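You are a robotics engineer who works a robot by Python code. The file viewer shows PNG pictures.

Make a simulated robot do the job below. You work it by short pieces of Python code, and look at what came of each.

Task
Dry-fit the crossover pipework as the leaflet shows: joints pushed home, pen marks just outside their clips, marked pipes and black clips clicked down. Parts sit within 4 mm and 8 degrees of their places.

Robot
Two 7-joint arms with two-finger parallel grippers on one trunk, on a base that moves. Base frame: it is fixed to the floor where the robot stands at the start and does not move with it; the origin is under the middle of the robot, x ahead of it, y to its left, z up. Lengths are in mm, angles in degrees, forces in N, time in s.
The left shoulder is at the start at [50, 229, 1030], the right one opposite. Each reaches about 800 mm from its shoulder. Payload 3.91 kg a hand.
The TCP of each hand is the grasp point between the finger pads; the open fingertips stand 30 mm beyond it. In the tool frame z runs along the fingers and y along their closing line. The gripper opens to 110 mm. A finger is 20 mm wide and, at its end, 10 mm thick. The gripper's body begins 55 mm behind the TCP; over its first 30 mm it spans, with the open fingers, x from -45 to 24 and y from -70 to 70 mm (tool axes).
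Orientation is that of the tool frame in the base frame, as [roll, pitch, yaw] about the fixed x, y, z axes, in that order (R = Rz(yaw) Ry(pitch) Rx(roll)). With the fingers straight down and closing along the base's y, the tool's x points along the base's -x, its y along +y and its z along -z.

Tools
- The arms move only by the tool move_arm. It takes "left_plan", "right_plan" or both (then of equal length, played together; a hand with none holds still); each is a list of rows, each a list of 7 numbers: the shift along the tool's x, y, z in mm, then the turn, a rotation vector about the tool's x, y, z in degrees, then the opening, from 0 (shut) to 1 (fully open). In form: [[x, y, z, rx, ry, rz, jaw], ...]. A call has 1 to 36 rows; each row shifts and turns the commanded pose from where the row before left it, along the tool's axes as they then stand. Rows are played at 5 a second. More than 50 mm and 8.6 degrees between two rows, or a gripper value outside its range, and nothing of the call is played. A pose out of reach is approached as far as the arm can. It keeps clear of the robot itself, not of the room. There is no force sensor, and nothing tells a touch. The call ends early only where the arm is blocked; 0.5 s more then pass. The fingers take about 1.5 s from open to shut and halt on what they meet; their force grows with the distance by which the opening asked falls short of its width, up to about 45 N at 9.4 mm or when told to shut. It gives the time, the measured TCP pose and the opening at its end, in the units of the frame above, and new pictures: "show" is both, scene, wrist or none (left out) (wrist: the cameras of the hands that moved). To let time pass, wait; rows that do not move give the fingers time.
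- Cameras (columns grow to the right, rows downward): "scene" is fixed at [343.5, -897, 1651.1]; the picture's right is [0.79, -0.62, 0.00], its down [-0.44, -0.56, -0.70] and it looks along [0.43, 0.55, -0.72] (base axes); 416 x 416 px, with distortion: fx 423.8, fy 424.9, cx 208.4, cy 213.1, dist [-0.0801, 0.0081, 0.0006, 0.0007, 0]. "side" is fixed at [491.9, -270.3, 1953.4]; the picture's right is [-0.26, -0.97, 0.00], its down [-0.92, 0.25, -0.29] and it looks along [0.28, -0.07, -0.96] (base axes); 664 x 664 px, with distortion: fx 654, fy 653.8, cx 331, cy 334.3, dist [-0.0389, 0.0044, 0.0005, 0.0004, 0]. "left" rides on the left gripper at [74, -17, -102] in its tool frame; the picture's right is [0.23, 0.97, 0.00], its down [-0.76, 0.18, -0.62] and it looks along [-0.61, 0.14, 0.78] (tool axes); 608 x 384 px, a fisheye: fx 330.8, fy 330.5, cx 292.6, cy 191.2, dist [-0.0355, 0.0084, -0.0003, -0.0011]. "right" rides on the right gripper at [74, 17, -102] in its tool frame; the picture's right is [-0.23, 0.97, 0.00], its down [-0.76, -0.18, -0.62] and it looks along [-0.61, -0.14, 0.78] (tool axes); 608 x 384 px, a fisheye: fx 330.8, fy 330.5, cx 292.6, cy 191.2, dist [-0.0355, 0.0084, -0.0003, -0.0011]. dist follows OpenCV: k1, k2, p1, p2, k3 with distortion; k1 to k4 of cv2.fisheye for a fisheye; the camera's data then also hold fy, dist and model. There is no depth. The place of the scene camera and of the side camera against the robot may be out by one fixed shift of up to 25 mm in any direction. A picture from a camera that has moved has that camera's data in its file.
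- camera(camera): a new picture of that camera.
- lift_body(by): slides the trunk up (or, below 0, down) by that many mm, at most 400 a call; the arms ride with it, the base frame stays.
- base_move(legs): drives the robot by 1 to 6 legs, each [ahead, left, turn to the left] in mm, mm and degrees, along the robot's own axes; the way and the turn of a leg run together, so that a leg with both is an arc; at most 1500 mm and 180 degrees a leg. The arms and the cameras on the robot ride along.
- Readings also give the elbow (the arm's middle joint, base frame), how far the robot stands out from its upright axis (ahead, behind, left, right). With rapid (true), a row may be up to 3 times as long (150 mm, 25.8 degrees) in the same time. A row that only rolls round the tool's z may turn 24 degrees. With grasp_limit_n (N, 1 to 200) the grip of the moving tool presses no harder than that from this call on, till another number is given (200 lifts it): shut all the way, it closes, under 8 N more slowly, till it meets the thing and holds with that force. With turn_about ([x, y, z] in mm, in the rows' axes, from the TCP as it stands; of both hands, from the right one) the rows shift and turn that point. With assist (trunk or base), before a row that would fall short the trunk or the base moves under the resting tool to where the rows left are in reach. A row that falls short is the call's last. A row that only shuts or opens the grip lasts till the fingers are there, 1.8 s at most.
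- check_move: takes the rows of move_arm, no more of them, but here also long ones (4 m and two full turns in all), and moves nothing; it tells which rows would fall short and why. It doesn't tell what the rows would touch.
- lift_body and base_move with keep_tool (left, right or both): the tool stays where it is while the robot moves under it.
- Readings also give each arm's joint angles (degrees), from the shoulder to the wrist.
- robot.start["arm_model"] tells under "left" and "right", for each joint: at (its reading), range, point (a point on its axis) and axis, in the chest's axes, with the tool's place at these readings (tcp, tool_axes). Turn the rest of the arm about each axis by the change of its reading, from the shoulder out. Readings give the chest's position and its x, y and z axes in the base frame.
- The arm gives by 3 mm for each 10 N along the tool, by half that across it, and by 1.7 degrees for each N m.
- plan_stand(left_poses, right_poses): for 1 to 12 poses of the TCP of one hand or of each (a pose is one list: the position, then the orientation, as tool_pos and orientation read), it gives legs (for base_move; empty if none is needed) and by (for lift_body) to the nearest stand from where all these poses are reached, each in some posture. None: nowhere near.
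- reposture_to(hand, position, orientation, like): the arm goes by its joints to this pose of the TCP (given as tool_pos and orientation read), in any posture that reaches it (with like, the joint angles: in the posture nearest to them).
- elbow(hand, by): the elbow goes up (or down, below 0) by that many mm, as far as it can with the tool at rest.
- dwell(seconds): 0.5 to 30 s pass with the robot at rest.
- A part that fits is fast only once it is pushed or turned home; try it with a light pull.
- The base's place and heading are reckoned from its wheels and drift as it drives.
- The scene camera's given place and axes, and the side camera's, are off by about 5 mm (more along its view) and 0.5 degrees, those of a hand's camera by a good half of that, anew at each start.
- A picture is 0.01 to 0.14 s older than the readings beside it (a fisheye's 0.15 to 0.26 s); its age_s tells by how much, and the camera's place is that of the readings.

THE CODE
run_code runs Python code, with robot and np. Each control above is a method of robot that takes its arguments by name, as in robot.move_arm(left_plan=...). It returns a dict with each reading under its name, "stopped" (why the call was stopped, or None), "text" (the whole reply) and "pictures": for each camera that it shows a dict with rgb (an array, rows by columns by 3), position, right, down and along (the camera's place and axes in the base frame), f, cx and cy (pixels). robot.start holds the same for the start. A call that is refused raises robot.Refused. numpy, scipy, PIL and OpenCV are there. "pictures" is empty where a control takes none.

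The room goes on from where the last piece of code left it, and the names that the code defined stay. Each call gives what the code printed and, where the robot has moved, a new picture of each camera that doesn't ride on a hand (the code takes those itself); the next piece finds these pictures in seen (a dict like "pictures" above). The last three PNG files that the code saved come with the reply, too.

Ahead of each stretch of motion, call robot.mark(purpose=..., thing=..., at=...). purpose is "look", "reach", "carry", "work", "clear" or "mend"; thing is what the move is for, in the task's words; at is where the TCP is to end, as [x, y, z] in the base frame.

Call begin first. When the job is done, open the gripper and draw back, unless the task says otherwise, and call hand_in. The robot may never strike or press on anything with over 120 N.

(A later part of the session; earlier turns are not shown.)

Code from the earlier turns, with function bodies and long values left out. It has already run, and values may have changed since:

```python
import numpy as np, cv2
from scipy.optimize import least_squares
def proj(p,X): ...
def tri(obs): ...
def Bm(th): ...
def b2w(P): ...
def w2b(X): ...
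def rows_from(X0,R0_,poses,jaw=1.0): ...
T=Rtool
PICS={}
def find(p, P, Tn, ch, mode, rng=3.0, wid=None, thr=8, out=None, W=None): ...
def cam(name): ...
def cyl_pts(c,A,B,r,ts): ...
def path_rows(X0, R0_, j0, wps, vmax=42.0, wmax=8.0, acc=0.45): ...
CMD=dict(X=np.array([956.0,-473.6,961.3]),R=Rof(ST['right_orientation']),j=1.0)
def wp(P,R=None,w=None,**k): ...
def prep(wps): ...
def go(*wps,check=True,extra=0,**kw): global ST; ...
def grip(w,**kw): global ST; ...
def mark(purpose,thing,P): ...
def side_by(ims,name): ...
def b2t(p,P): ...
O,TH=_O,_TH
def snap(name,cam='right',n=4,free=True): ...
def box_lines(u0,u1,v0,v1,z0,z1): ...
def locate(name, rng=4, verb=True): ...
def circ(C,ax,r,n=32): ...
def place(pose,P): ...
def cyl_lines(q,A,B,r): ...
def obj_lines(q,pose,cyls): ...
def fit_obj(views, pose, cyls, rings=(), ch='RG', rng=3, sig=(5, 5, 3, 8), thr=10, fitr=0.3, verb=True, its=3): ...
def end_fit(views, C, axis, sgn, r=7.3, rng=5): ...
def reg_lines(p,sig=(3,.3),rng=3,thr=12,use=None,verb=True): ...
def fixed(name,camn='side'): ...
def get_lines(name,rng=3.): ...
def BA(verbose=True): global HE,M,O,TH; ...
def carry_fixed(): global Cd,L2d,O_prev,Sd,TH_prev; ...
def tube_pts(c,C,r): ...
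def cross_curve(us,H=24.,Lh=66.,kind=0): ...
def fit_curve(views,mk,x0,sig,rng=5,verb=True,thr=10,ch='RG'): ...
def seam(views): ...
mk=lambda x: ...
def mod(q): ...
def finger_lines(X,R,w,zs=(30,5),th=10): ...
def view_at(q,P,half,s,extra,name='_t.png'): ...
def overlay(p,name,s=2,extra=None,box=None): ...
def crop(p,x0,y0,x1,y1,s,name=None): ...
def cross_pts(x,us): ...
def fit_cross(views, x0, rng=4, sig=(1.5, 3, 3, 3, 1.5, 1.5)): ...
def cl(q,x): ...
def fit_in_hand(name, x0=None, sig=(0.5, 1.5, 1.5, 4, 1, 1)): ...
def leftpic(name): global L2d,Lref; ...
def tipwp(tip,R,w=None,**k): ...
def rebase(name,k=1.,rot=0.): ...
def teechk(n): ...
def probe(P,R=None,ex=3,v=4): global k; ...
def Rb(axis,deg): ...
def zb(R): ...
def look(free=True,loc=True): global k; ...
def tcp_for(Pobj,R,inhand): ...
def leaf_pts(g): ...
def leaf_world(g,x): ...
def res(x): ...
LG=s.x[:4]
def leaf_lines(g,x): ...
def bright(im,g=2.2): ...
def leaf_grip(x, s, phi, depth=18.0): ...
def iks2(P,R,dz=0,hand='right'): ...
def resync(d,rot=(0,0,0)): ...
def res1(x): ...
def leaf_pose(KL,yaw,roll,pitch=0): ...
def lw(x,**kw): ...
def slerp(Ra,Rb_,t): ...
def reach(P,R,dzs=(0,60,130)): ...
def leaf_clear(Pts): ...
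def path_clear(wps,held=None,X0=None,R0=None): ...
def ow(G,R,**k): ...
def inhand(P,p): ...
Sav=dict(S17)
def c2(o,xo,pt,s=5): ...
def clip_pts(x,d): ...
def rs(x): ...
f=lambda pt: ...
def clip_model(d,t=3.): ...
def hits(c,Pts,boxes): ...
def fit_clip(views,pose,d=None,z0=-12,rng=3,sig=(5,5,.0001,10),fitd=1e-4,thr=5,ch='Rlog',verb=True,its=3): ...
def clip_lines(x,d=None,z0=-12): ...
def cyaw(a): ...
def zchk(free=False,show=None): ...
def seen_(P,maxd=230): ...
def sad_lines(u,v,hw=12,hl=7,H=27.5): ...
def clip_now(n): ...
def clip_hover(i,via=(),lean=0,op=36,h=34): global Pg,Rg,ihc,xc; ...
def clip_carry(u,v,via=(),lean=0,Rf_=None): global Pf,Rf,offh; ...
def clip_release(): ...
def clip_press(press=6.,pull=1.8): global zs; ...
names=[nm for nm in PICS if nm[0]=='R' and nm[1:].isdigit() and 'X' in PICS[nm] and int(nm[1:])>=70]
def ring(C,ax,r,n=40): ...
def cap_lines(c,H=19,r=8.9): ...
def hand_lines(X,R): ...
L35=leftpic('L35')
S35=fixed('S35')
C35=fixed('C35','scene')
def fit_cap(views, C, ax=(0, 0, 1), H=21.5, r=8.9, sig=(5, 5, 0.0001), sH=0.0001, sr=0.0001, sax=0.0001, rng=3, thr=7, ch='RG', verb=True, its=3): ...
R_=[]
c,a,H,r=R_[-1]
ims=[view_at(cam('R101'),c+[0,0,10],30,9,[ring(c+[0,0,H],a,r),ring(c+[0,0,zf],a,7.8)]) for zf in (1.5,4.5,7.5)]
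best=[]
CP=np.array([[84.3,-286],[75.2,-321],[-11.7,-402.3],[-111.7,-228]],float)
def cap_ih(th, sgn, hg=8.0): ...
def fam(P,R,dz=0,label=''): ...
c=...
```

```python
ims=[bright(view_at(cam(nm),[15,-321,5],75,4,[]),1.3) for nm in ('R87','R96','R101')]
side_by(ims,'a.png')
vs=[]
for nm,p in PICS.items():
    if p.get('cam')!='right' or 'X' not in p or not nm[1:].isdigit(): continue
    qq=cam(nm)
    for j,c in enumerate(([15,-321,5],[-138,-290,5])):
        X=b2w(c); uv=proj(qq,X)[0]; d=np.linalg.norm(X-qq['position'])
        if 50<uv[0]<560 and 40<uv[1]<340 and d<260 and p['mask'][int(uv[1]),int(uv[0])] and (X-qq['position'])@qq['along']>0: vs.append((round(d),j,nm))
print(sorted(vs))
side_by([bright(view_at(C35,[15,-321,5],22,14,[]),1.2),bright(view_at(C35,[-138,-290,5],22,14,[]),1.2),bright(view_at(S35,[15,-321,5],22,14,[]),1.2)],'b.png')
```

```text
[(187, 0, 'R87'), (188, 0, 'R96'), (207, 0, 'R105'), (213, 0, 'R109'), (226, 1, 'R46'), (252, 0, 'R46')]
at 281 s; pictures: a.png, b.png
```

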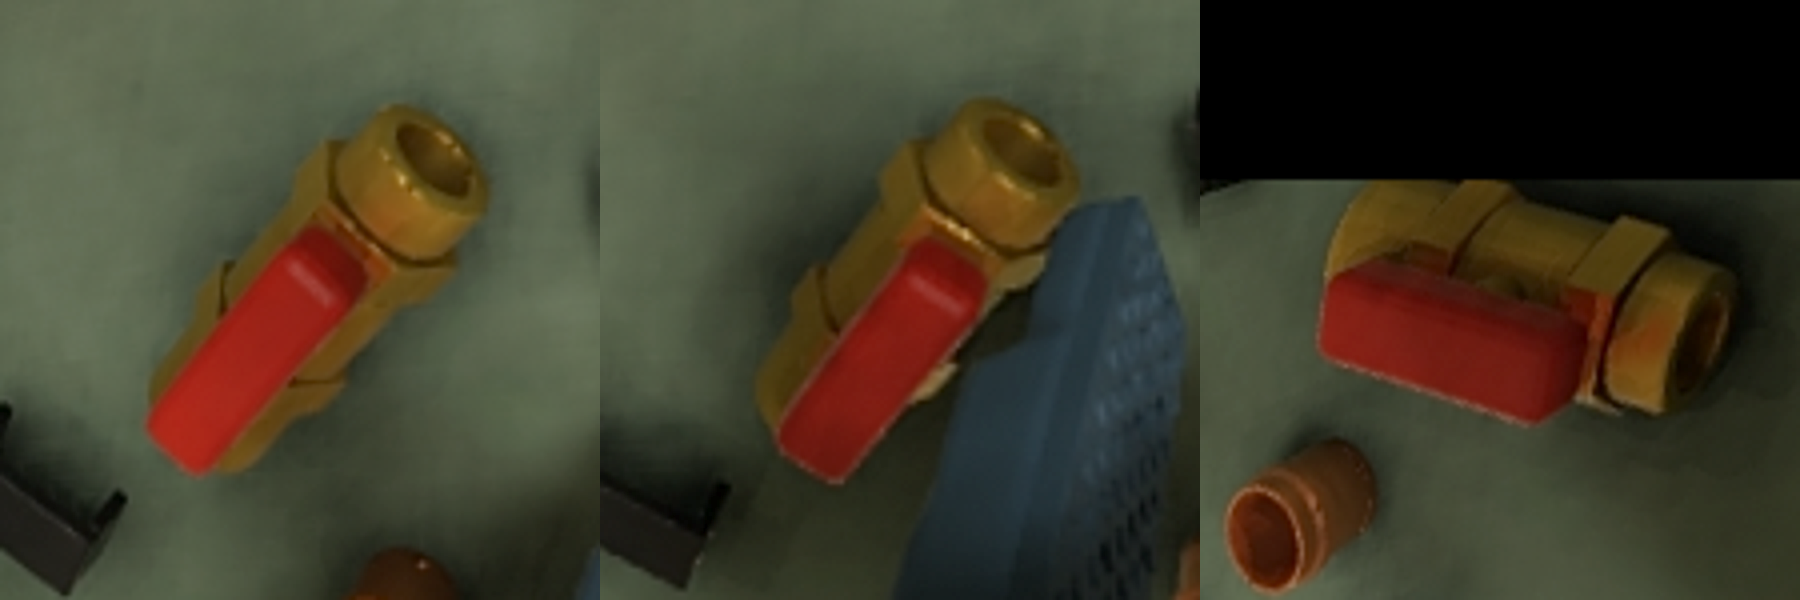

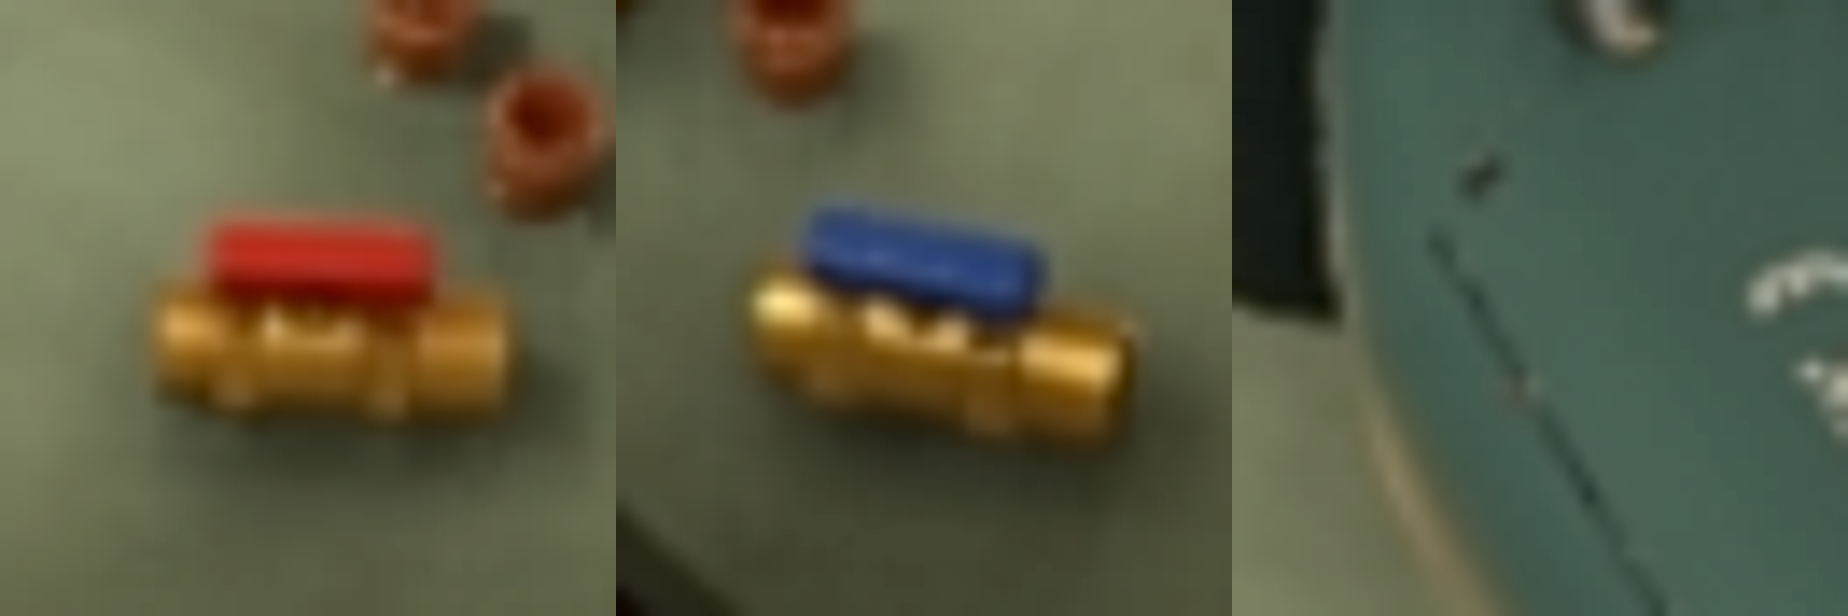

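```python
def vp(nm,pt,xo,P=[15,-321,5],half=75,s=4):
    uv=proj(cam(nm),b2w(P))[0]; return (cam(nm),np.array([int(uv[0]-half)+(pt[0]-xo)/s-.5,int(uv[1]-half)+pt[1]/s-.5]))
for a_,b_ in (((200,476),(1322,352)),((340,300),(1535,425))):
    X,e=tri([vp('R87',a_,0),vp('R101',b_,1200)]); print(w2b(X).round(1),e)
def box_pts(b,step=8):
    g=[np.linspace(lo,hi,max(2,int((hi-lo)/step)+1)) for lo,hi in b]; P=np.stack(np.meshgrid(*g),-1).reshape(-1,3)
    return P[np.any([(np.isclose(P[:,i],b[i][0])|np.isclose(P[:,i],b[i][1])) for i in range(3)],0)]
def hand_pts(w):
    h=w/2; parts={'rail':box_pts(((-24,24),(-max(62,h+15),max(62,h+15)),(-100,-55))),'box':box_pts(((-47,-24),(-20,20),(-108,-57))),'cam':box_pts(((62,100),(2,32),(-132,-92))),'wrist':box_pts(((-40,40),(-40,40),(-215,-100)),15)}
    parts['fing']=np.concatenate([box_pts(b,4) for s in (-1,1) for b in (((-10,10),tuple(sorted((s*h,s*(h+10)))),(5,30)),((-12,12),tuple(sorted((s*h,s*(h+17)))),(-55,5)))])
    return parts
OB={}
def obox(name,c,half,yaw=0): OB[name]=(np.array(c,float),np.array(half,float),Bm(np.radians(yaw)))
obox('table',[0,-100,-32],[190+0,500,20]); obox('board',[-5,0,-6],[173,200,6]); obox('teal',[40,-600,14],[125,145,28])
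obox('hot',[0,0,20],[8,171,8]); obox('cold',[124.6,0,20],[8,171,8]); obox('hb',[-58,-64.7,20],[58,8,8]); obox('cb',[0,64.7,20],[116,8,8]); obox('apex',[0,64.7,40],[32,8,12.5]); obox('apex2',[0,64.7,32],[55,8,10])
for u in (0,124.6):
    for v in (-122,0,122): obox('clip%d_%d'%(u,v),[u,v,15.5],[15.2,7.7,15.5])
for u,v in ((-85,-64.7),(-42.5,-64.7),(-85,64.7),(82,64.7)): obox('sad%d_%d'%(u,v),[u,v,14],[7.5,12,14])
obox('padh',[-139,-64.7,5],[38,16,5]); obox('padc',[-139,64.7,5],[38,16,5]); obox('rack',[222,-325,-2],[95,104,10])
obox('redv',[16,-323,0],[32,13,12],-52); obox('redl',[16,-322,12],[20,6,13],-52); obox('bluev',[-138,-291,0],[32,13,12],-57); obox('bluel',[-138,-290,12],[20,6,13],-57)
for i,c in enumerate(CP): obox('cap%d'%i,[c[0],c[1],-1.3],[8.5,8.5,10.7])
def clear(P,R,w,skip=(),held=None):
    Rb2=Bm(TH).T@R; parts=hand_pts(w); out=[]
    if held is not None: parts['held']=held
    for pn,pp in parts.items():
        Q=pp@Rb2.T+P; out.append((float(leaf_clear(Q)),pn,'leaflet'))
        for on,(c,h,Ro) in OB.items():
            if on in skip: continue
            d=np.abs((Q-c)@Ro)-h; out.append((float((np.linalg.norm(np.maximum(d,0),axis=1)+np.minimum(d.max(1),0)).min()),pn,on))
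    return sorted(out)
def show_clear(P,R,w,skip=(),n=4,label=''): print(label,[(round(a,1),b,c) for a,b,c in clear(np.array(P,float),R,w,skip)[:n]])
def sweep(W,w=None,skip=(),held=None,X0=None,R0=None,n=3):
    R=CMD['R'] if R0 is None else R0; j=CMD['j']; WW=[]
    for a in W:
        a=dict(a); a['R']=R if a['R'] is None else a['R']; a['j']=j if a['j'] is None else a['j']; R,j=a['R'],a['j']; WW.append(a)
    ps=path_rows(CMD['X'] if X0 is None else b2w(X0),CMD['R'] if R0 is None else R0,CMD['j'],WW); best={}
    for i,(X,R,j) in enumerate(ps):
        for d,pn,on in clear(w2b(X),R,w or j*110,skip,held)[:3]:
            if (pn,on) not in best or d<best[pn,on][0]: best[pn,on]=(d,i)
    o=sorted((round(v[0],1),v[1],k_) for k_,v in best.items())[:n]; print('rows',len(ps),o); return o[0][0]
ihA,aA=cap_ih(48,1); ihB,aB=cap_ih(55,-1); print(ihA,ihB)
for i,yaw in ((2,135),(0,140)): R=T(yaw,0,55); show_clear(tcp_for([*CP[i],-1],R,ihB),R,24,('cap%d'%i,'table')+(('cap1',) if i==0 else ()),label='B%d'%i); fam(tcp_for([*CP[i],-1],R,ihB),R)
for i,yaw in ((1,0),(1,-8),(1,35),(3,30),(3,60),(3,90),(3,110)): R=T(yaw,0,-48); show_clear(tcp_for([*CP[i],-1],R,ihA),R,24,('cap%d'%i,'table'),label='A%d %d'%(i,yaw))
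for u,nm in ((0,'hot'),(124.6,'cold')):
    for dv in (0,24):
        R=T(90,0,-35); show_clear(tcp_for([u,160.7+dv,19.9],R,ihB),R,20,(nm,),label='L'); R=T(90,0,42); show_clear(tcp_for([u,-160.7-dv,19.9],R,ihA),R,20,(nm,),label='R')
```

```text
[  28.2 -329.9   26.8] [array([ 0.6, -1.1]), array([-1.2,  0.3])]
[   3.5 -302.4   29.4] [array([ 0.2, -0.4]), array([-0.5,  0.1])]
[ 4.1  0.  24.6] [-3.4  0.  25.4]
B2 [(18.7, 'rail', 'redv'), (20.5, 'box', 'bluel'), (21.2, 'rail', 'redl'), (22.7, 'box', 'bluev')]
 [ -25. -389.   16.] [(31, [15, 76, -88, 120, 2, -98, -19]), (18, [-45, 51, -11, 120, 159, 92, 126])]
B0 [(15.4, 'box', 'board'), (15.6, 'wrist', 'hot'), (17.9, 'box', 'hot'), (19.8, 'fing', 'rack')]
 [  70. -274.   16.] [(30, [30, 63, -82, 109, 7, -100, -39]), (19, [63, 59, -123, 109, -159, 96, 158])]
A1 0 [(1.8, 'fing', 'redl'), (2.6, 'fing', 'redv'), (4.5, 'fing', 'cap0'), (12.5, 'rail', 'redl')]
A1 -8 [(0.6, 'fing', 'redl'), (1.5, 'fing', 'redv'), (4.3, 'fing', 'cap0'), (12.5, 'rail', 'redl')]
A1 35 [(1.4, 'fing', 'redl'), (2.4, 'fing', 'cap0'), (6.2, 'fing', 'redv'), (20.6, 'rail', 'redl')]
A3 30 [(4.6, 'fing', 'board'), (5.4, 'fing', 'bluel'), (10.4, 'fing', 'bluev'), (17.1, 'rail', 'bluel')]
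A3 60 [(8.0, 'fing', 'board'), (9.4, 'fing', 'bluel'), (10.4, 'fing', 'bluev'), (12.5, 'rail', 'bluel')]
A3 90 [(3.2, 'fing', 'bluel'), (4.0, 'fing', 'bluev'), (12.5, 'rail', 'bluel'), (15.7, 'fing', 'board')]
A3 110 [(8.9, 'fing', 'bluev'), (9.8, 'fing', 'board'), (12.0, 'fing', 'bluel'), (12.8, 'rail', 'bluel')]
L [(3.9, 'fing', 'clip0_122'), (8.4, 'fing', 'board'), (20.4, 'fing', 'table'), (25.8, 'cam', 'clip0_0')]
R [(0.6, 'fing', 'clip0_-122'), (6.5, 'fing', 'board'), (18.4, 'box', 'hb'), (18.5, 'fing', 'table')]
L [(8.4, 'fing', 'board'), (17.4, 'cam', 'apex'), (20.4, 'fing', 'table'), (23.2, 'fing', 'clip0_122')]
R [(6.5, 'fing', 'board'), (17.4, 'fing', 'clip0_-122'), (18.5, 'fing', 'table'), (26.8, 'box', 'hb')]
L [(3.9, 'fing', 'clip124_122'), (8.4, 'fing', 'board'), (20.4, 'fing', 'table'), (25.8, 'cam', 'clip124_0')]
R [(0.6, 'fing', 'clip124_-122'), (6.5, 'fing', 'board'), (18.5, 'fing', 'table'), (33.8, 'rail', 'leaflet')]
L [(8.4, 'fing', 'board'), (20.4, 'fing', 'table'), (23.2, 'fing', 'clip124_122'), (35.2, 'cam', 'sad82_64')]
R [(6.5, 'fing', 'board'), (17.4, 'fing', 'clip124_-122'), (18.5, 'fing', 'table'), (26.8, 'box', 'clip124_-122')]
at 281 s; pictures: none, as the robot has not moved
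```

```python
obox('redl',[16,-320,14],[21,6,15.5],-52); obox('bluel',[-139,-289,14],[21,6,15.5],-57)
def hand_pts(w):
    h=w/2; parts={'rail':box_pts(((-24,24),(-max(62,h+15),max(62,h+15)),(-100,-55))),'box':box_pts(((-47,-24),(-20,20),(-108,-57))),'cam':box_pts(((62,100),(2,32),(-132,-92))),'wrist':box_pts(((-36,36),(-36,36),(-215,-108)),15)}
    parts['fing']=np.concatenate([box_pts(b,4) for s in (-1,1) for b in (((-10,10),tuple(sorted((s*h,s*(h+10)))),(5,30)),((-10.5,10.5),tuple(sorted((s*h,s*(h+17)))),(-55,5)))])
    return parts
def cap_ih(th,sgn,e=6.,h0=2.5):
    # in-hand place of the cap's closed end, and its axis
    a=np.array([-sgn*np.sin(np.radians(th)),0,-np.cos(np.radians(th))]); return np.array([(10.-e)*sgn,0,30])-(h0+e*np.sin(np.radians(th)))*a,a
THA,THB=49,55
ihA,aA=cap_ih(THA,1,7); ihB,aB=cap_ih(THB,-1,6); print(ihA,ihB)
for i,yaw in ((2,135),(1,100),(1,115),(1,130)): R=T(yaw,0,THB); P=tcp_for([*CP[i],-12],R,ihB); show_clear(P,R,24,('cap%d'%i,'table','cap0'),label='B%d %d'%(i,yaw)); fam(P,R)
for i,yaw in ((0,0),(0,-8),(0,10),(3,-10),(3,0),(3,15)): R=T(yaw,0,-THA); P=tcp_for([*CP[i],-12],R,ihA); show_clear(P,R,24,('cap%d'%i,'table'),label='A%d %d'%(i,yaw)); fam(P+[0,0,28],R)
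for dv in (0,24):
    R=T(90,0,THB-90); show_clear(tcp_for([0,171.7+dv,19.9],R,ihB),R,20,('hot',),label='L'); R=T(90,0,90-THA); show_clear(tcp_for([0,-171.7-dv,19.9],R,ihA),R,20,('hot',),label='R')
P=w2b(CMD['X']); zt=(Bm(TH).T@CMD['R'])[:,2]
Rg=T(135,0,THB); Pg=tcp_for([*CP[2],-12],Rg,ihB)
W=[wp(P+[0,-6,40],None,v=25,b=18),wp([95,-130,115],T(105,0,-5),30,b=70),wp([5,-350,100],T(128,0,42),25,b=40),wp(Pg+[0,0,30],Rg,25,v=30)]
sweep(W,skip=('clip124_122','cold'))
def chk(W):
    ps=prep([dict(a) for a in W]); ps=ps[::max(1,int(np.ceil(len(ps)/35)))]+[ps[-1]]; print(robot.check_move(right_plan=rows_from(CMD['X'],CMD['R'],ps)[:36])['text'][:600])
chk(W)
```

```text
[ 8.9  0.  35.1] [-10.1   0.   34.3]
B2 135 [(14.9, 'box', 'bluel'), (19.9, 'rail', 'redv'), (20.4, 'box', 'bluev'), (20.5, 'rail', 'redl')]
 [ -27. -387.   16.] [(30, [17, 76, -91, 121, 2, -98, -19]), (18, [-45, 51, -12, 121, 159, 93, 127])]
B1 100 [(11.7, 'fing', 'redv'), (20.1, 'fing', 'redl'), (20.4, 'rail', 'rack'), (21.9, 'box', 'board')]
 [  71. -299.   16.] [(20, [37, 57, -77, 92, 37, -110, -22]), (16, [37, 57, -77, 92, -143, 110, 158])]
B1 115 [(10.8, 'fing', 'redv'), (14.5, 'fing', 'redl'), (23.7, 'box', 'board'), (26.6, 'rail', 'redl')]
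 [  66. -301.   16.] [(26, [37, 61, -84, 101, 28, -106, -25]), (21, [37, 61, -84, 101, -152, 106, 155])]
B1 130 [(4.7, 'fing', 'redv'), (9.0, 'fing', 'redl'), (16.6, 'rail', 'redl'), (20.0, 'rail', 'redv')]
 [  61. -304.   16.] [(30, [34, 65, -88, 108, 16, -101, -30]), (18, [52, 64, -110, 108, -157, 99, 158])]
A0 0 [(3.4, 'fing', 'cap1'), (6.2, 'rail', 'redl'), (8.4, 'fing', 'redl'), (16.4, 'fing', 'redv')]
 [  64. -286.   46.] [(32, [23, 85, -86, 123, -16, -65, 129]), None]
A0 -8 [(4.3, 'fing', 'cap1'), (6.2, 'rail', 'redl'), (10.2, 'fing', 'redl'), (17.1, 'fing', 'redv')]
 [  64. -283.   46.] [(30, [37, 82, -98, 123, -9, -73, 131]), None]
A0 10 [(0.3, 'fing', 'cap1'), (6.2, 'rail', 'redl'), (7.6, 'fing', 'redl'), (16.5, 'fing', 'redv')]
 [  64. -290.   46.] [(33, [-43, 87, -21, 122, -25, -54, 127]), (10, [-43, 87, -21, 122, 155, 54, -53])]
A3 -10 [(3.6, 'fing', 'board'), (5.4, 'fing', 'bluev'), (16.4, 'fing', 'bluel'), (35.7, 'rail', 'board')]
 [-132. -224.   46.] [(25, [-6, 56, -77, 136, -35, -109, 124]), (25, [-6, 56, -77, 136, 145, 109, -56])]
A3 0 [(2.4, 'fing', 'bluev'), (6.0, 'fing', 'board'), (11.1, 'fing', 'bluel'), (29.9, 'rail', 'bluel')]
 [-132. -228.   46.] [(21, [-8, 61, -79, 136, -41, -101, 122]), (21, [-8, 61, -79, 136, 139, 101, -58])]
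A3 15 [(1.3, 'fing', 'bluel'), (4.0, 'fing', 'bluev'), (5.8, 'fing', 'board'), (22.3, 'rail', 'bluel')]
 [-132. -233.   46.] [(17, [-4, 70, -89, 136, -48, -89, 121]), (17, [-4, 70, -89, 136, 132, 89, -59])]
L [(7.5, 'fing', 'clip0_122'), (11.9, 'fing', 'board'), (23.9, 'fing', 'table'), (28.9, 'rail', 'apex')]
R [(5.4, 'fing', 'clip0_-122'), (11.4, 'fing', 'board'), (23.4, 'fing', 'table'), (24.8, 'box', 'hb')]
L [(11.9, 'fing', 'board'), (20.2, 'cam', 'apex'), (23.9, 'fing', 'table'), (27.2, 'fing', 'clip0_122')]
R [(11.4, 'fing', 'board'), (23.2, 'fing', 'clip0_-122'), (23.4, 'fing', 'table'), (30.4, 'box', 'clip0_-122')]
rows 18 [(11.4, 17, ('fing', 'cap2')), (28.1, 0, ('fing', 'board')), (29.7, 0, ('fing', 'sad82_64'))]
every row is in reach
at 281 s; pictures: scene, side
```

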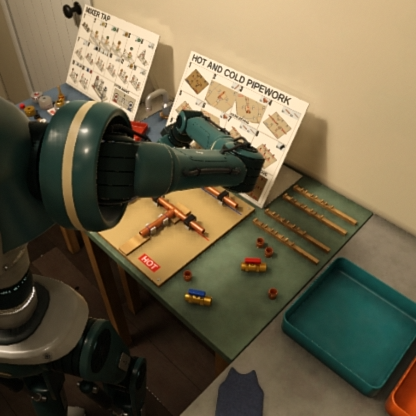

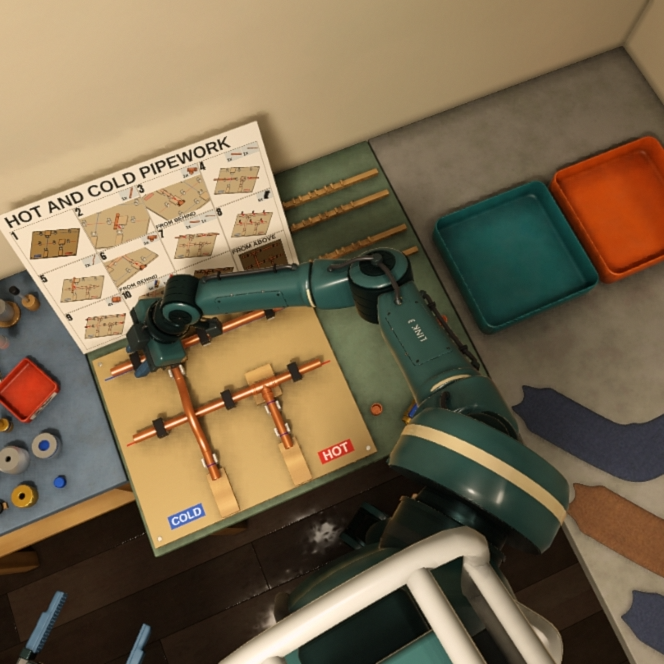

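```python
mark('reach','cap',Pg)
go(*W,extra=3)
n=look(); q=cam(n); p=PICS[n]
if 'Xt' not in p: p['Xt'],p['Rt']=p['X'],p['R']
c,a,H,r=fit_cap([(q,.3)],[*CP[2],-12],H=21.3,r=9.0,rng=5)
c2_,a,H,r=fit_cap([(q,.3)],[*CP[2],-12],H=21.3,r=9.0,rng=5,sig=(5,5,1.5))
S36=fixed('S36'); fit_cap([(S36,.3)],[*CP[2],-12],H=21.3,r=9.0,rng=2)
bright(overlay(q,None,4,[ring(c,a,r),ring(c+a*H,a,r)],(170,0,420,240)),1.5).save('a.png')
```

```text
t 285.5 tcp [ -27.3 -385.4   44.9] err [ 0.2  1.2 -1. ] rot [0.29, 0.13, 0.27] w 25.6 q [  30   80 -103  126    4  -99  -18] chest 1265.5 
true tcp [ -28.5 -386.2   45.2] - cmd [-1.1  0.3 -0.7] rot [0.11, 0.3, 0.34] n 26 med 0.05
[ -11.78 -403.38  -12.     21.3     9.  ] ax [0.0, -0.0, 1.0] n [28] med 0.65
[ -12.46 -403.03  -10.22   21.3     9.  ] ax [-0.0, -0.0, 1.0] n [28] med 0.27
[ -11.76 -403.06  -12.     21.3     9.  ] ax [-0.0, 0.0, 1.0] n [36] med 0.68
at 286 s; pictures: scene, side, a.png
```

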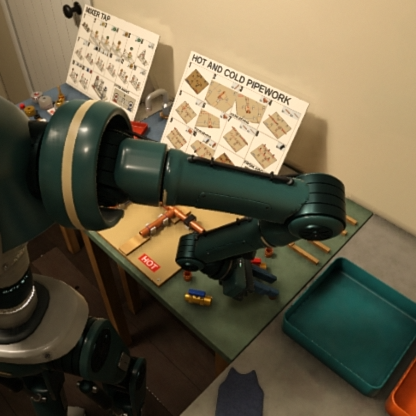

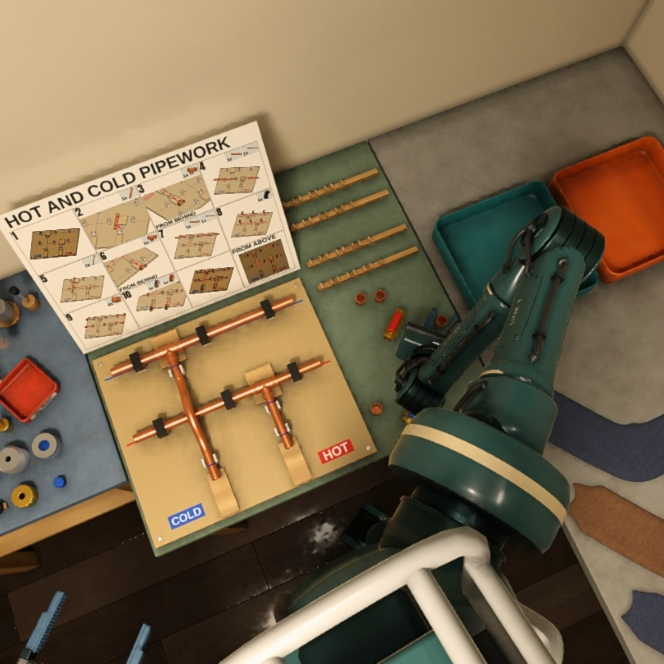

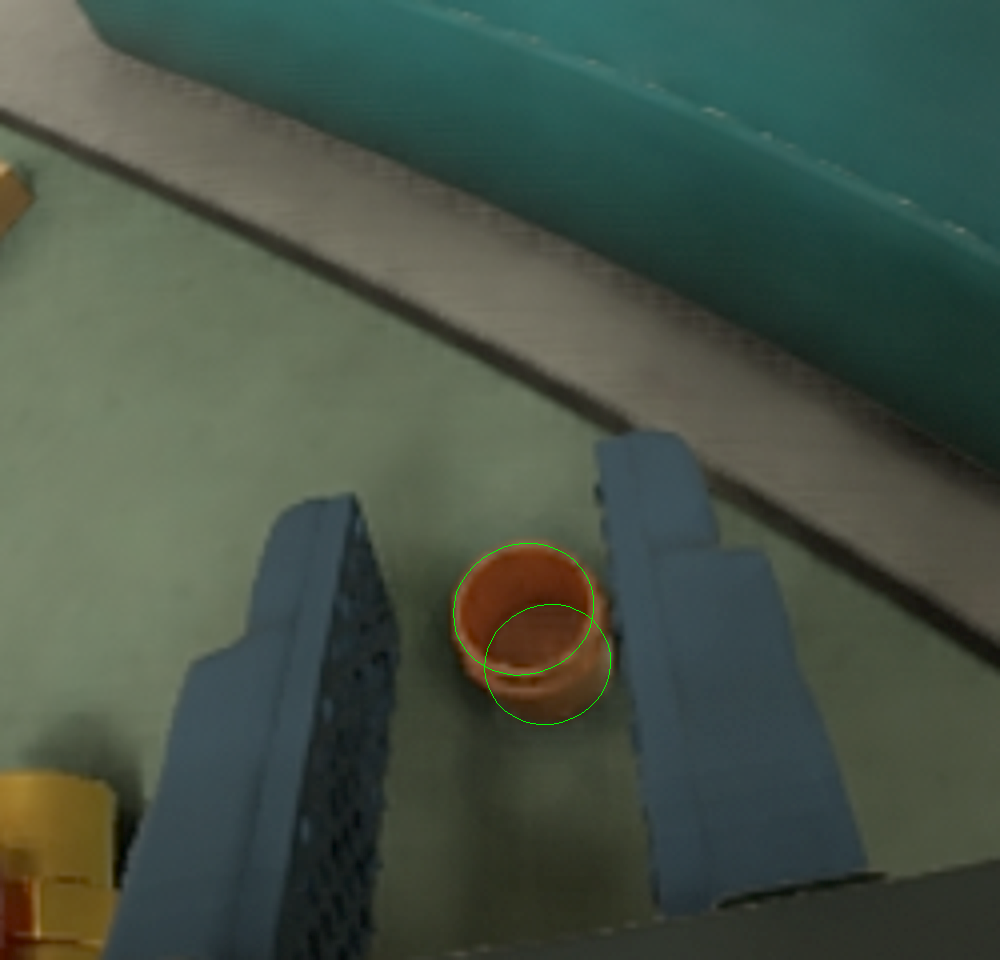

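```python
def cap_held(ih_,a_): return np.concatenate([ring(ih_+a_*h,a_,9.5,12) for h in (0,10,21)])
def cap_inhand(n,ih_,a_,sig=(3,3,3),sax=4,rng=4):
    p=PICS[n]; q=dict(cam(n)); Xt=p.get('Xt',p['X']); Rt=p.get('Rt',p['R'])
    c,a,H,r=fit_cap([(q,.3)],w2b(Xt+Rt@ih_),ax=Bm(TH).T@Rt@a_,H=21.3,r=9.1,rng=rng,sig=sig,sax=sax)
    return c,a,bright(overlay(q,None,5,[ring(c,a,r),ring(c+a*H,a,r)],(200,20,380,220)),1.5)
Pg=tcp_for([-11.8,-403.2,-12],Rg,ihB)+[.4,-.5,.6]
Rf=T(90,0,THB-90); Cf=np.array([124.7,171.5,19.9])
def cw(C,R,ih_,**k): return wp(tcp_for(C,R,ih_),R,**k)
W=[wp(Pg+[0,0,45],Rg,v=25,b=20),wp([30,-300,110],T(122,0,30),b=60),wp([105,-40,118],T(95,0,-20),b=60),cw(Cf+[0,24,52],Rf,ihB,b=22),cw(Cf+[0,24,0],Rf,ihB,v=22)]
sweep(W,w=18,skip=('cap2','table'),held=cap_held(ihB,aB),X0=Pg,R0=Rg)
go(wp(Pg,Rg,24,v=12),extra=1); grip(0)
n0=look(loc=False); c0,a0,im0=cap_inhand(n0,ihB,aB); print('in hand',((b2w(c0)-PICS[n0]['X'])@PICS[n0]['R']).round(2),(Bm(TH)@a0@PICS[n0]['R']).round(3).tolist(),aB.round(3).tolist())
mark('carry','cap',tcp_for(Cf,Rf,ihB))
go(*W,extra=3)
n=look(); c,a,im=cap_inhand(n,ihB,aB); L37=leftpic('L37'); S37=fixed('S37')
ln=[ring(c,a,9),ring(c+a*21.3,a,9),ring([124.7,169.3,19.9],[0,1,0],7.5)]
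side_by([im0,im],'a.png'); side_by([view_at(L37,[124,180,20],28,14,ln),view_at(S37,[124,180,20],25,15,ln)],'b.png')
```

```text
rows 21 [(0.9, 20, ('fing', 'cold')), (3.5, 19, ('held', 'cold')), (10.5, 20, ('held', 'board'))]
t 286.6 tcp [ -26.  -388.2   16.3] err [ 1.2 -0.3 -0.2] rot [0.38, 0.05, 0.14] w 24.9 q [  33   76 -109  121    4  -98  -14] chest 1262.6 
t 287.2 tcp [ -26.1 -388.3   16.4] err [ 1.1 -0.3 -0.1] rot [0.38, 0.05, 0.14] w 18.4 q [  33   76 -109  121    4  -98  -14] chest 1262.6 
[ -11.12 -403.67  -11.1    21.3     9.1 ] ax [-0.008, 0.001, 1.0] n [18] med 0.17
in hand [-9.5  0.  34.2] [0.814, 0.002, -0.581] [0.819, 0.0, -0.574]
t 292.1 tcp [124.  168.1  43.2] err [-0.7  0.5  1.1] rot [-0.1, -0.0, 0.21] w 18.4 q [ 56  25 -70  58  80 -46 -33] chest 1265.1 
true tcp [124.7 168.2  41.9] - cmd [ 0.   0.6 -0.2] rot [-0.4, -0.11, 0.03] n 37 med 0.09
[124.33 195.99  19.12  21.3    9.1 ] ax [0.001, -1.0, 0.01] n [4] med 0.05
reg [0.28, -0.14, 0.17, -0.01, -0.03, -0.02] 144 0.295
at 292 s; pictures: scene, side, a.png, b.png
```

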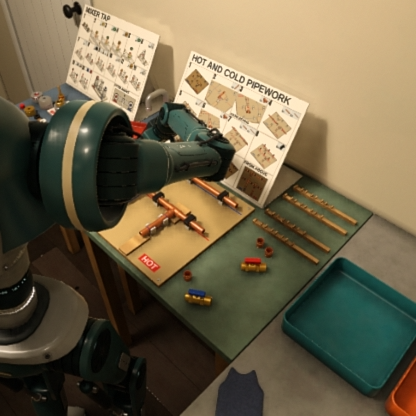

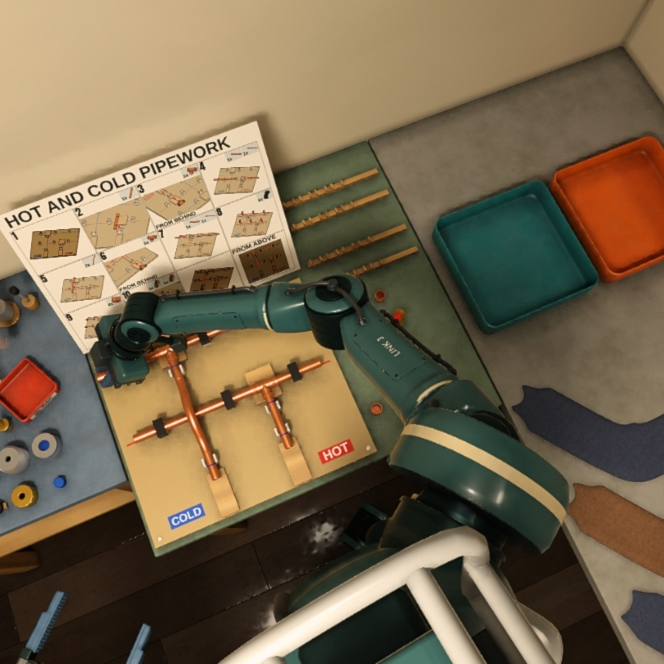

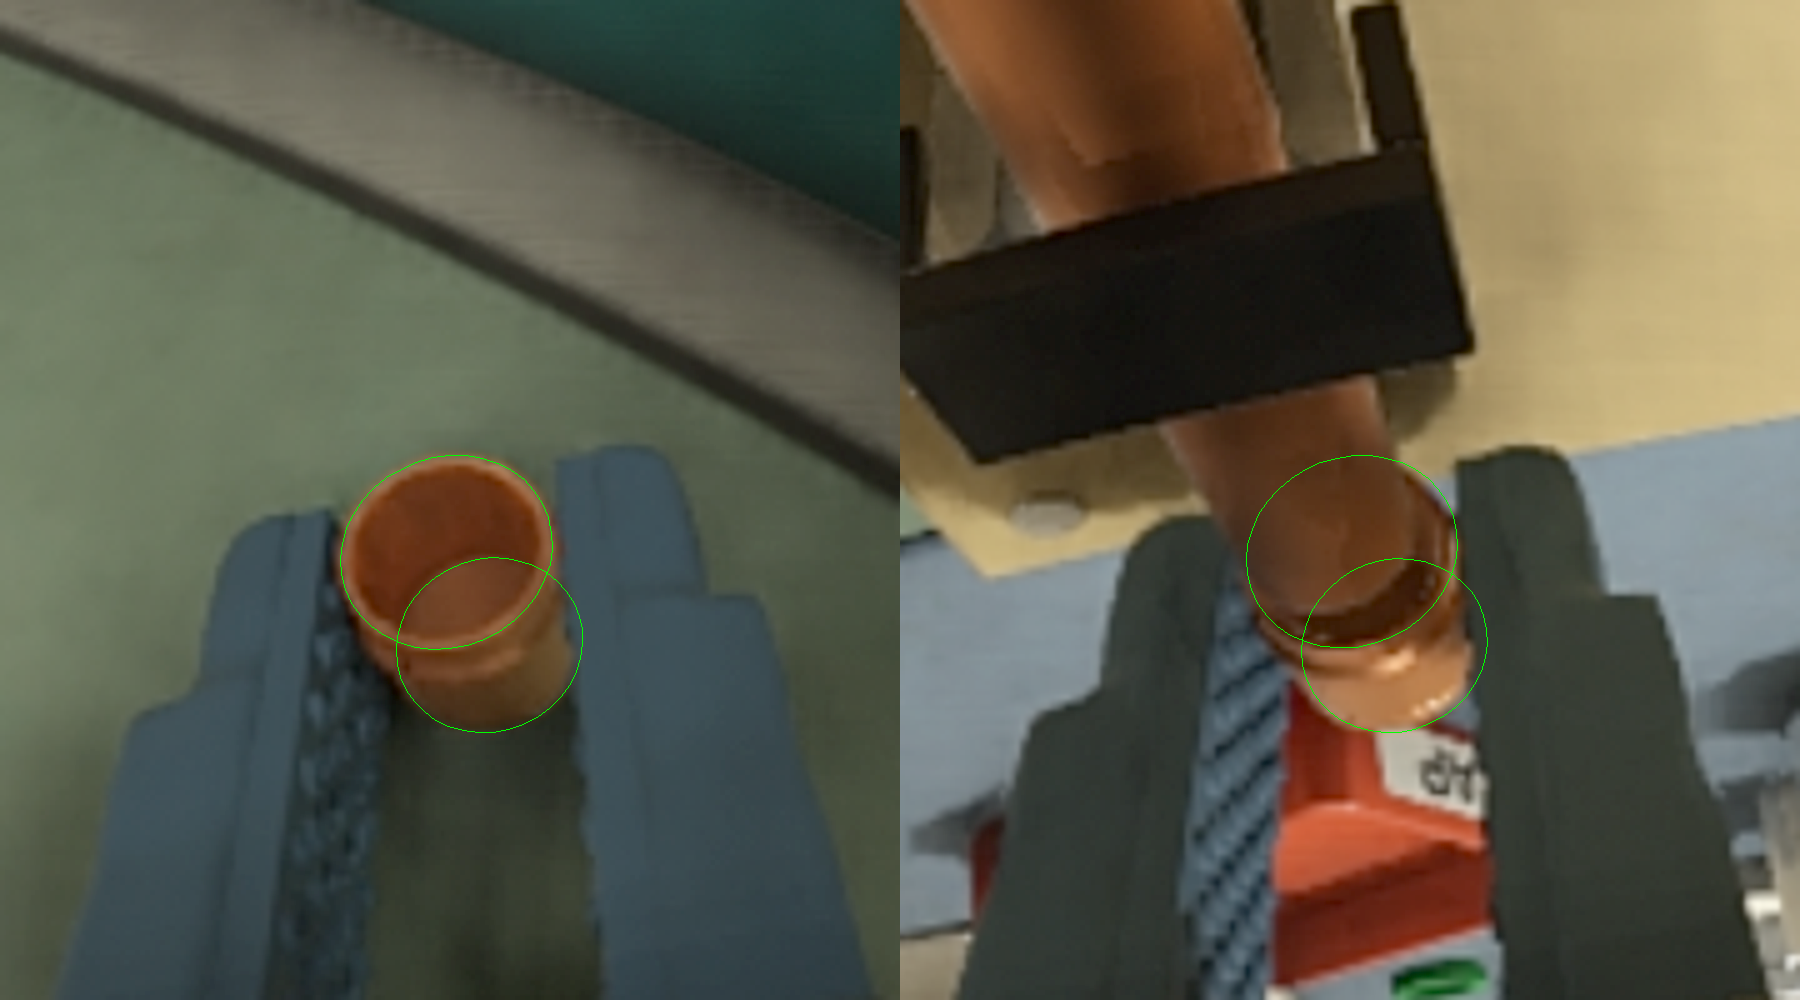

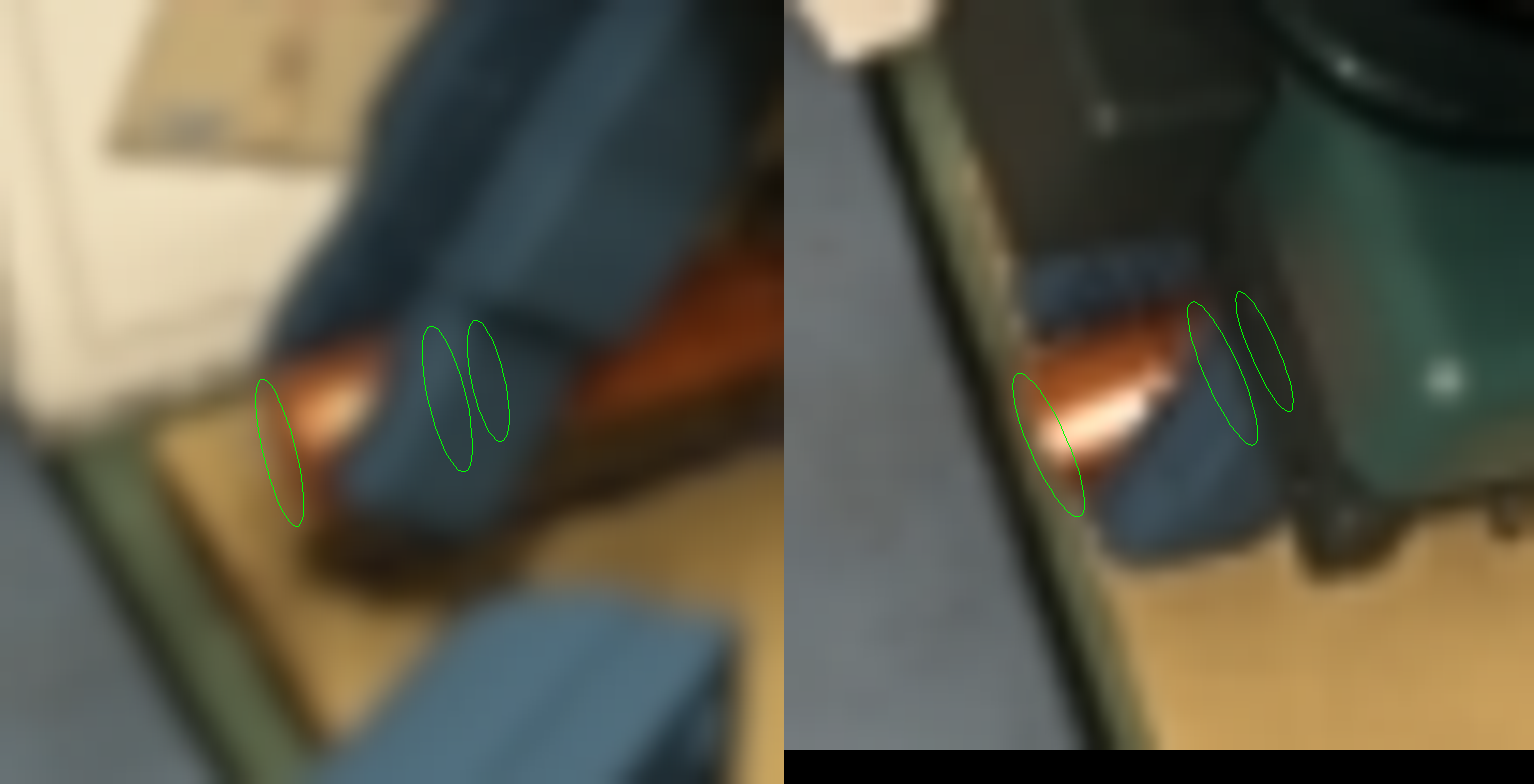

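```python
p=PICS[n]; q=cam(n)
ih_c=np.array([-9.5,0,34.2]); a_c=np.array([.814,.002,-.581])
def mouth(p,ih_c,a_c): return w2b(p['Xt']+p['Rt']@(ih_c+21.3*a_c)), Bm(TH).T@p['Rt']@a_c
m,am=mouth(p,ih_c,a_c); print('mouth',m.round(2),am.round(3).tolist())
qq=dict(q); qq.pop('mask')
a_,b_=fit_pipe2([(qq,.3)],[124.7,95,19.9],[124.7,112,19.9],r=7.4,fixr=.001,ax=1,ch='RG',zsig=1e-4,rng=4,ts=np.linspace(0,1,10))
a_,b_=fit_pipe2([(qq,.3)],[124.7,143,19.9],[124.7,158,19.9],r=7.4,fixr=.001,ax=1,ch='RG',zsig=1e-4,rng=4,ts=np.linspace(0,1,10))
ln=[ring(m,am,9.1),ring(m,am,7.8),ring([124.7,169.3,19.9],[0,1,0],7.45)]
side_by([bright(overlay(q,None,11,ln,(250,85,330,175)),1.7),bright(overlay(q,None,11,[],(250,85,330,175)),1.7)],'a.png')
```

```text
mouth [124.7 174.2  19.5] [-0.002, -1.0, 0.016]
[125.12  95.    19.9 ] [125.14 112.    19.9 ] r 7.4 n [12] med 0.1
[125.05 143.    19.9 ] [125.65 158.    19.9 ] r 7.4 n [5] med 0.01
at 292 s; pictures: a.png
```

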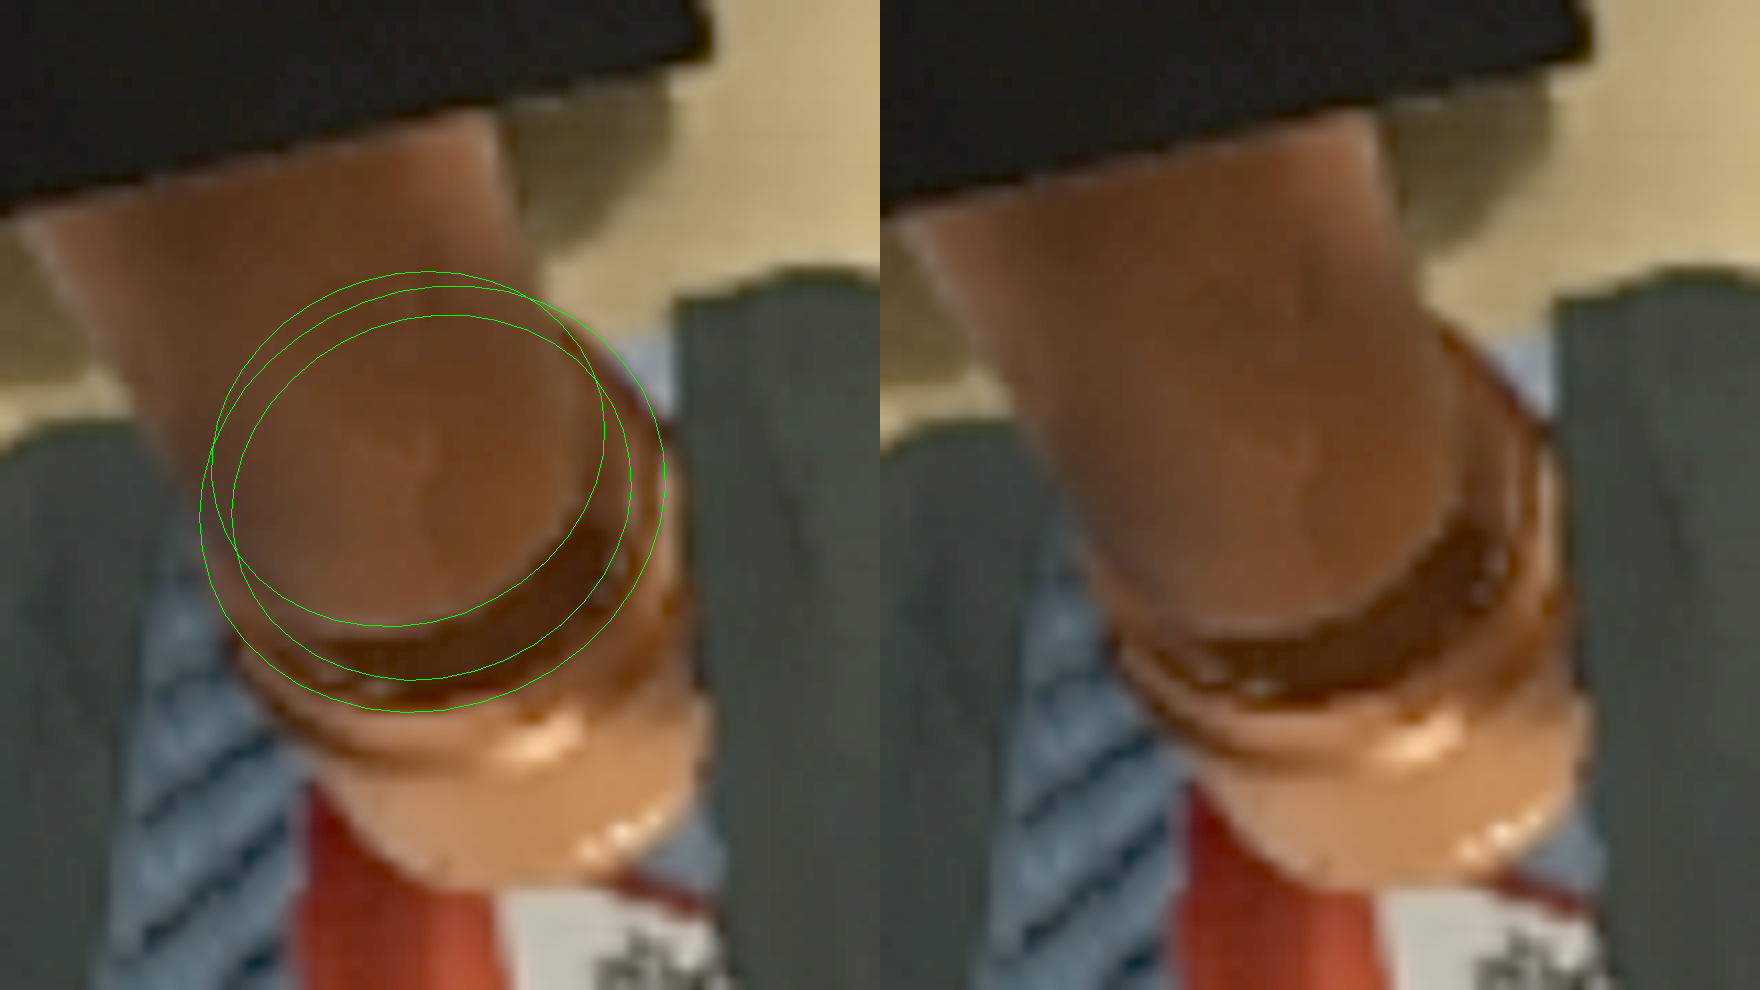

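```python
ihm=ih_c+21.3*a_c
mc=w2b(CMD['X']+CMD['R']@ihm); Rf=T(90,0,-35.8); mc=mc+[.8,0,.5]
mark('work','cap, pushed home',tcp_for(mc+[0,-24,0],Rf,ihm))
go(cw(mc+[0,-2,0],Rf,ihm,v=3,b=1),cw(mc+[0,-11,0],Rf,ihm,v=3),extra=3)
n=look(free=False); p=PICS[n]; q=cam(n); m,am=mouth(p,ih_c,a_c); print('mouth',m.round(2),am.round(3).tolist())
ln=[ring(m,am,9.1)]
side_by([bright(overlay(q,None,8,ln,(240,65,340,175)),1.7),bright(overlay(q,None,8,[],(240,65,340,175)),1.7)],'a.png')
```

```text
t 293.9 tcp [126.  157.4  42. ] err [ 0.5  1.1 -0.6] rot [-0.2, -0.0, 0.11] w 18.4 q [ 55  27 -72  61  82 -44 -33] chest 1265.1 
true tcp [125.9 156.4  42.5] - cmd [ 0.4  0.1 -0.1] rot [-0.22, -0.16, -0.08] n 36 med 0.07
mouth [126.  162.8  20.2] [-0.003, -1.0, -0.001]
at 294 s; pictures: scene, side, a.png
```

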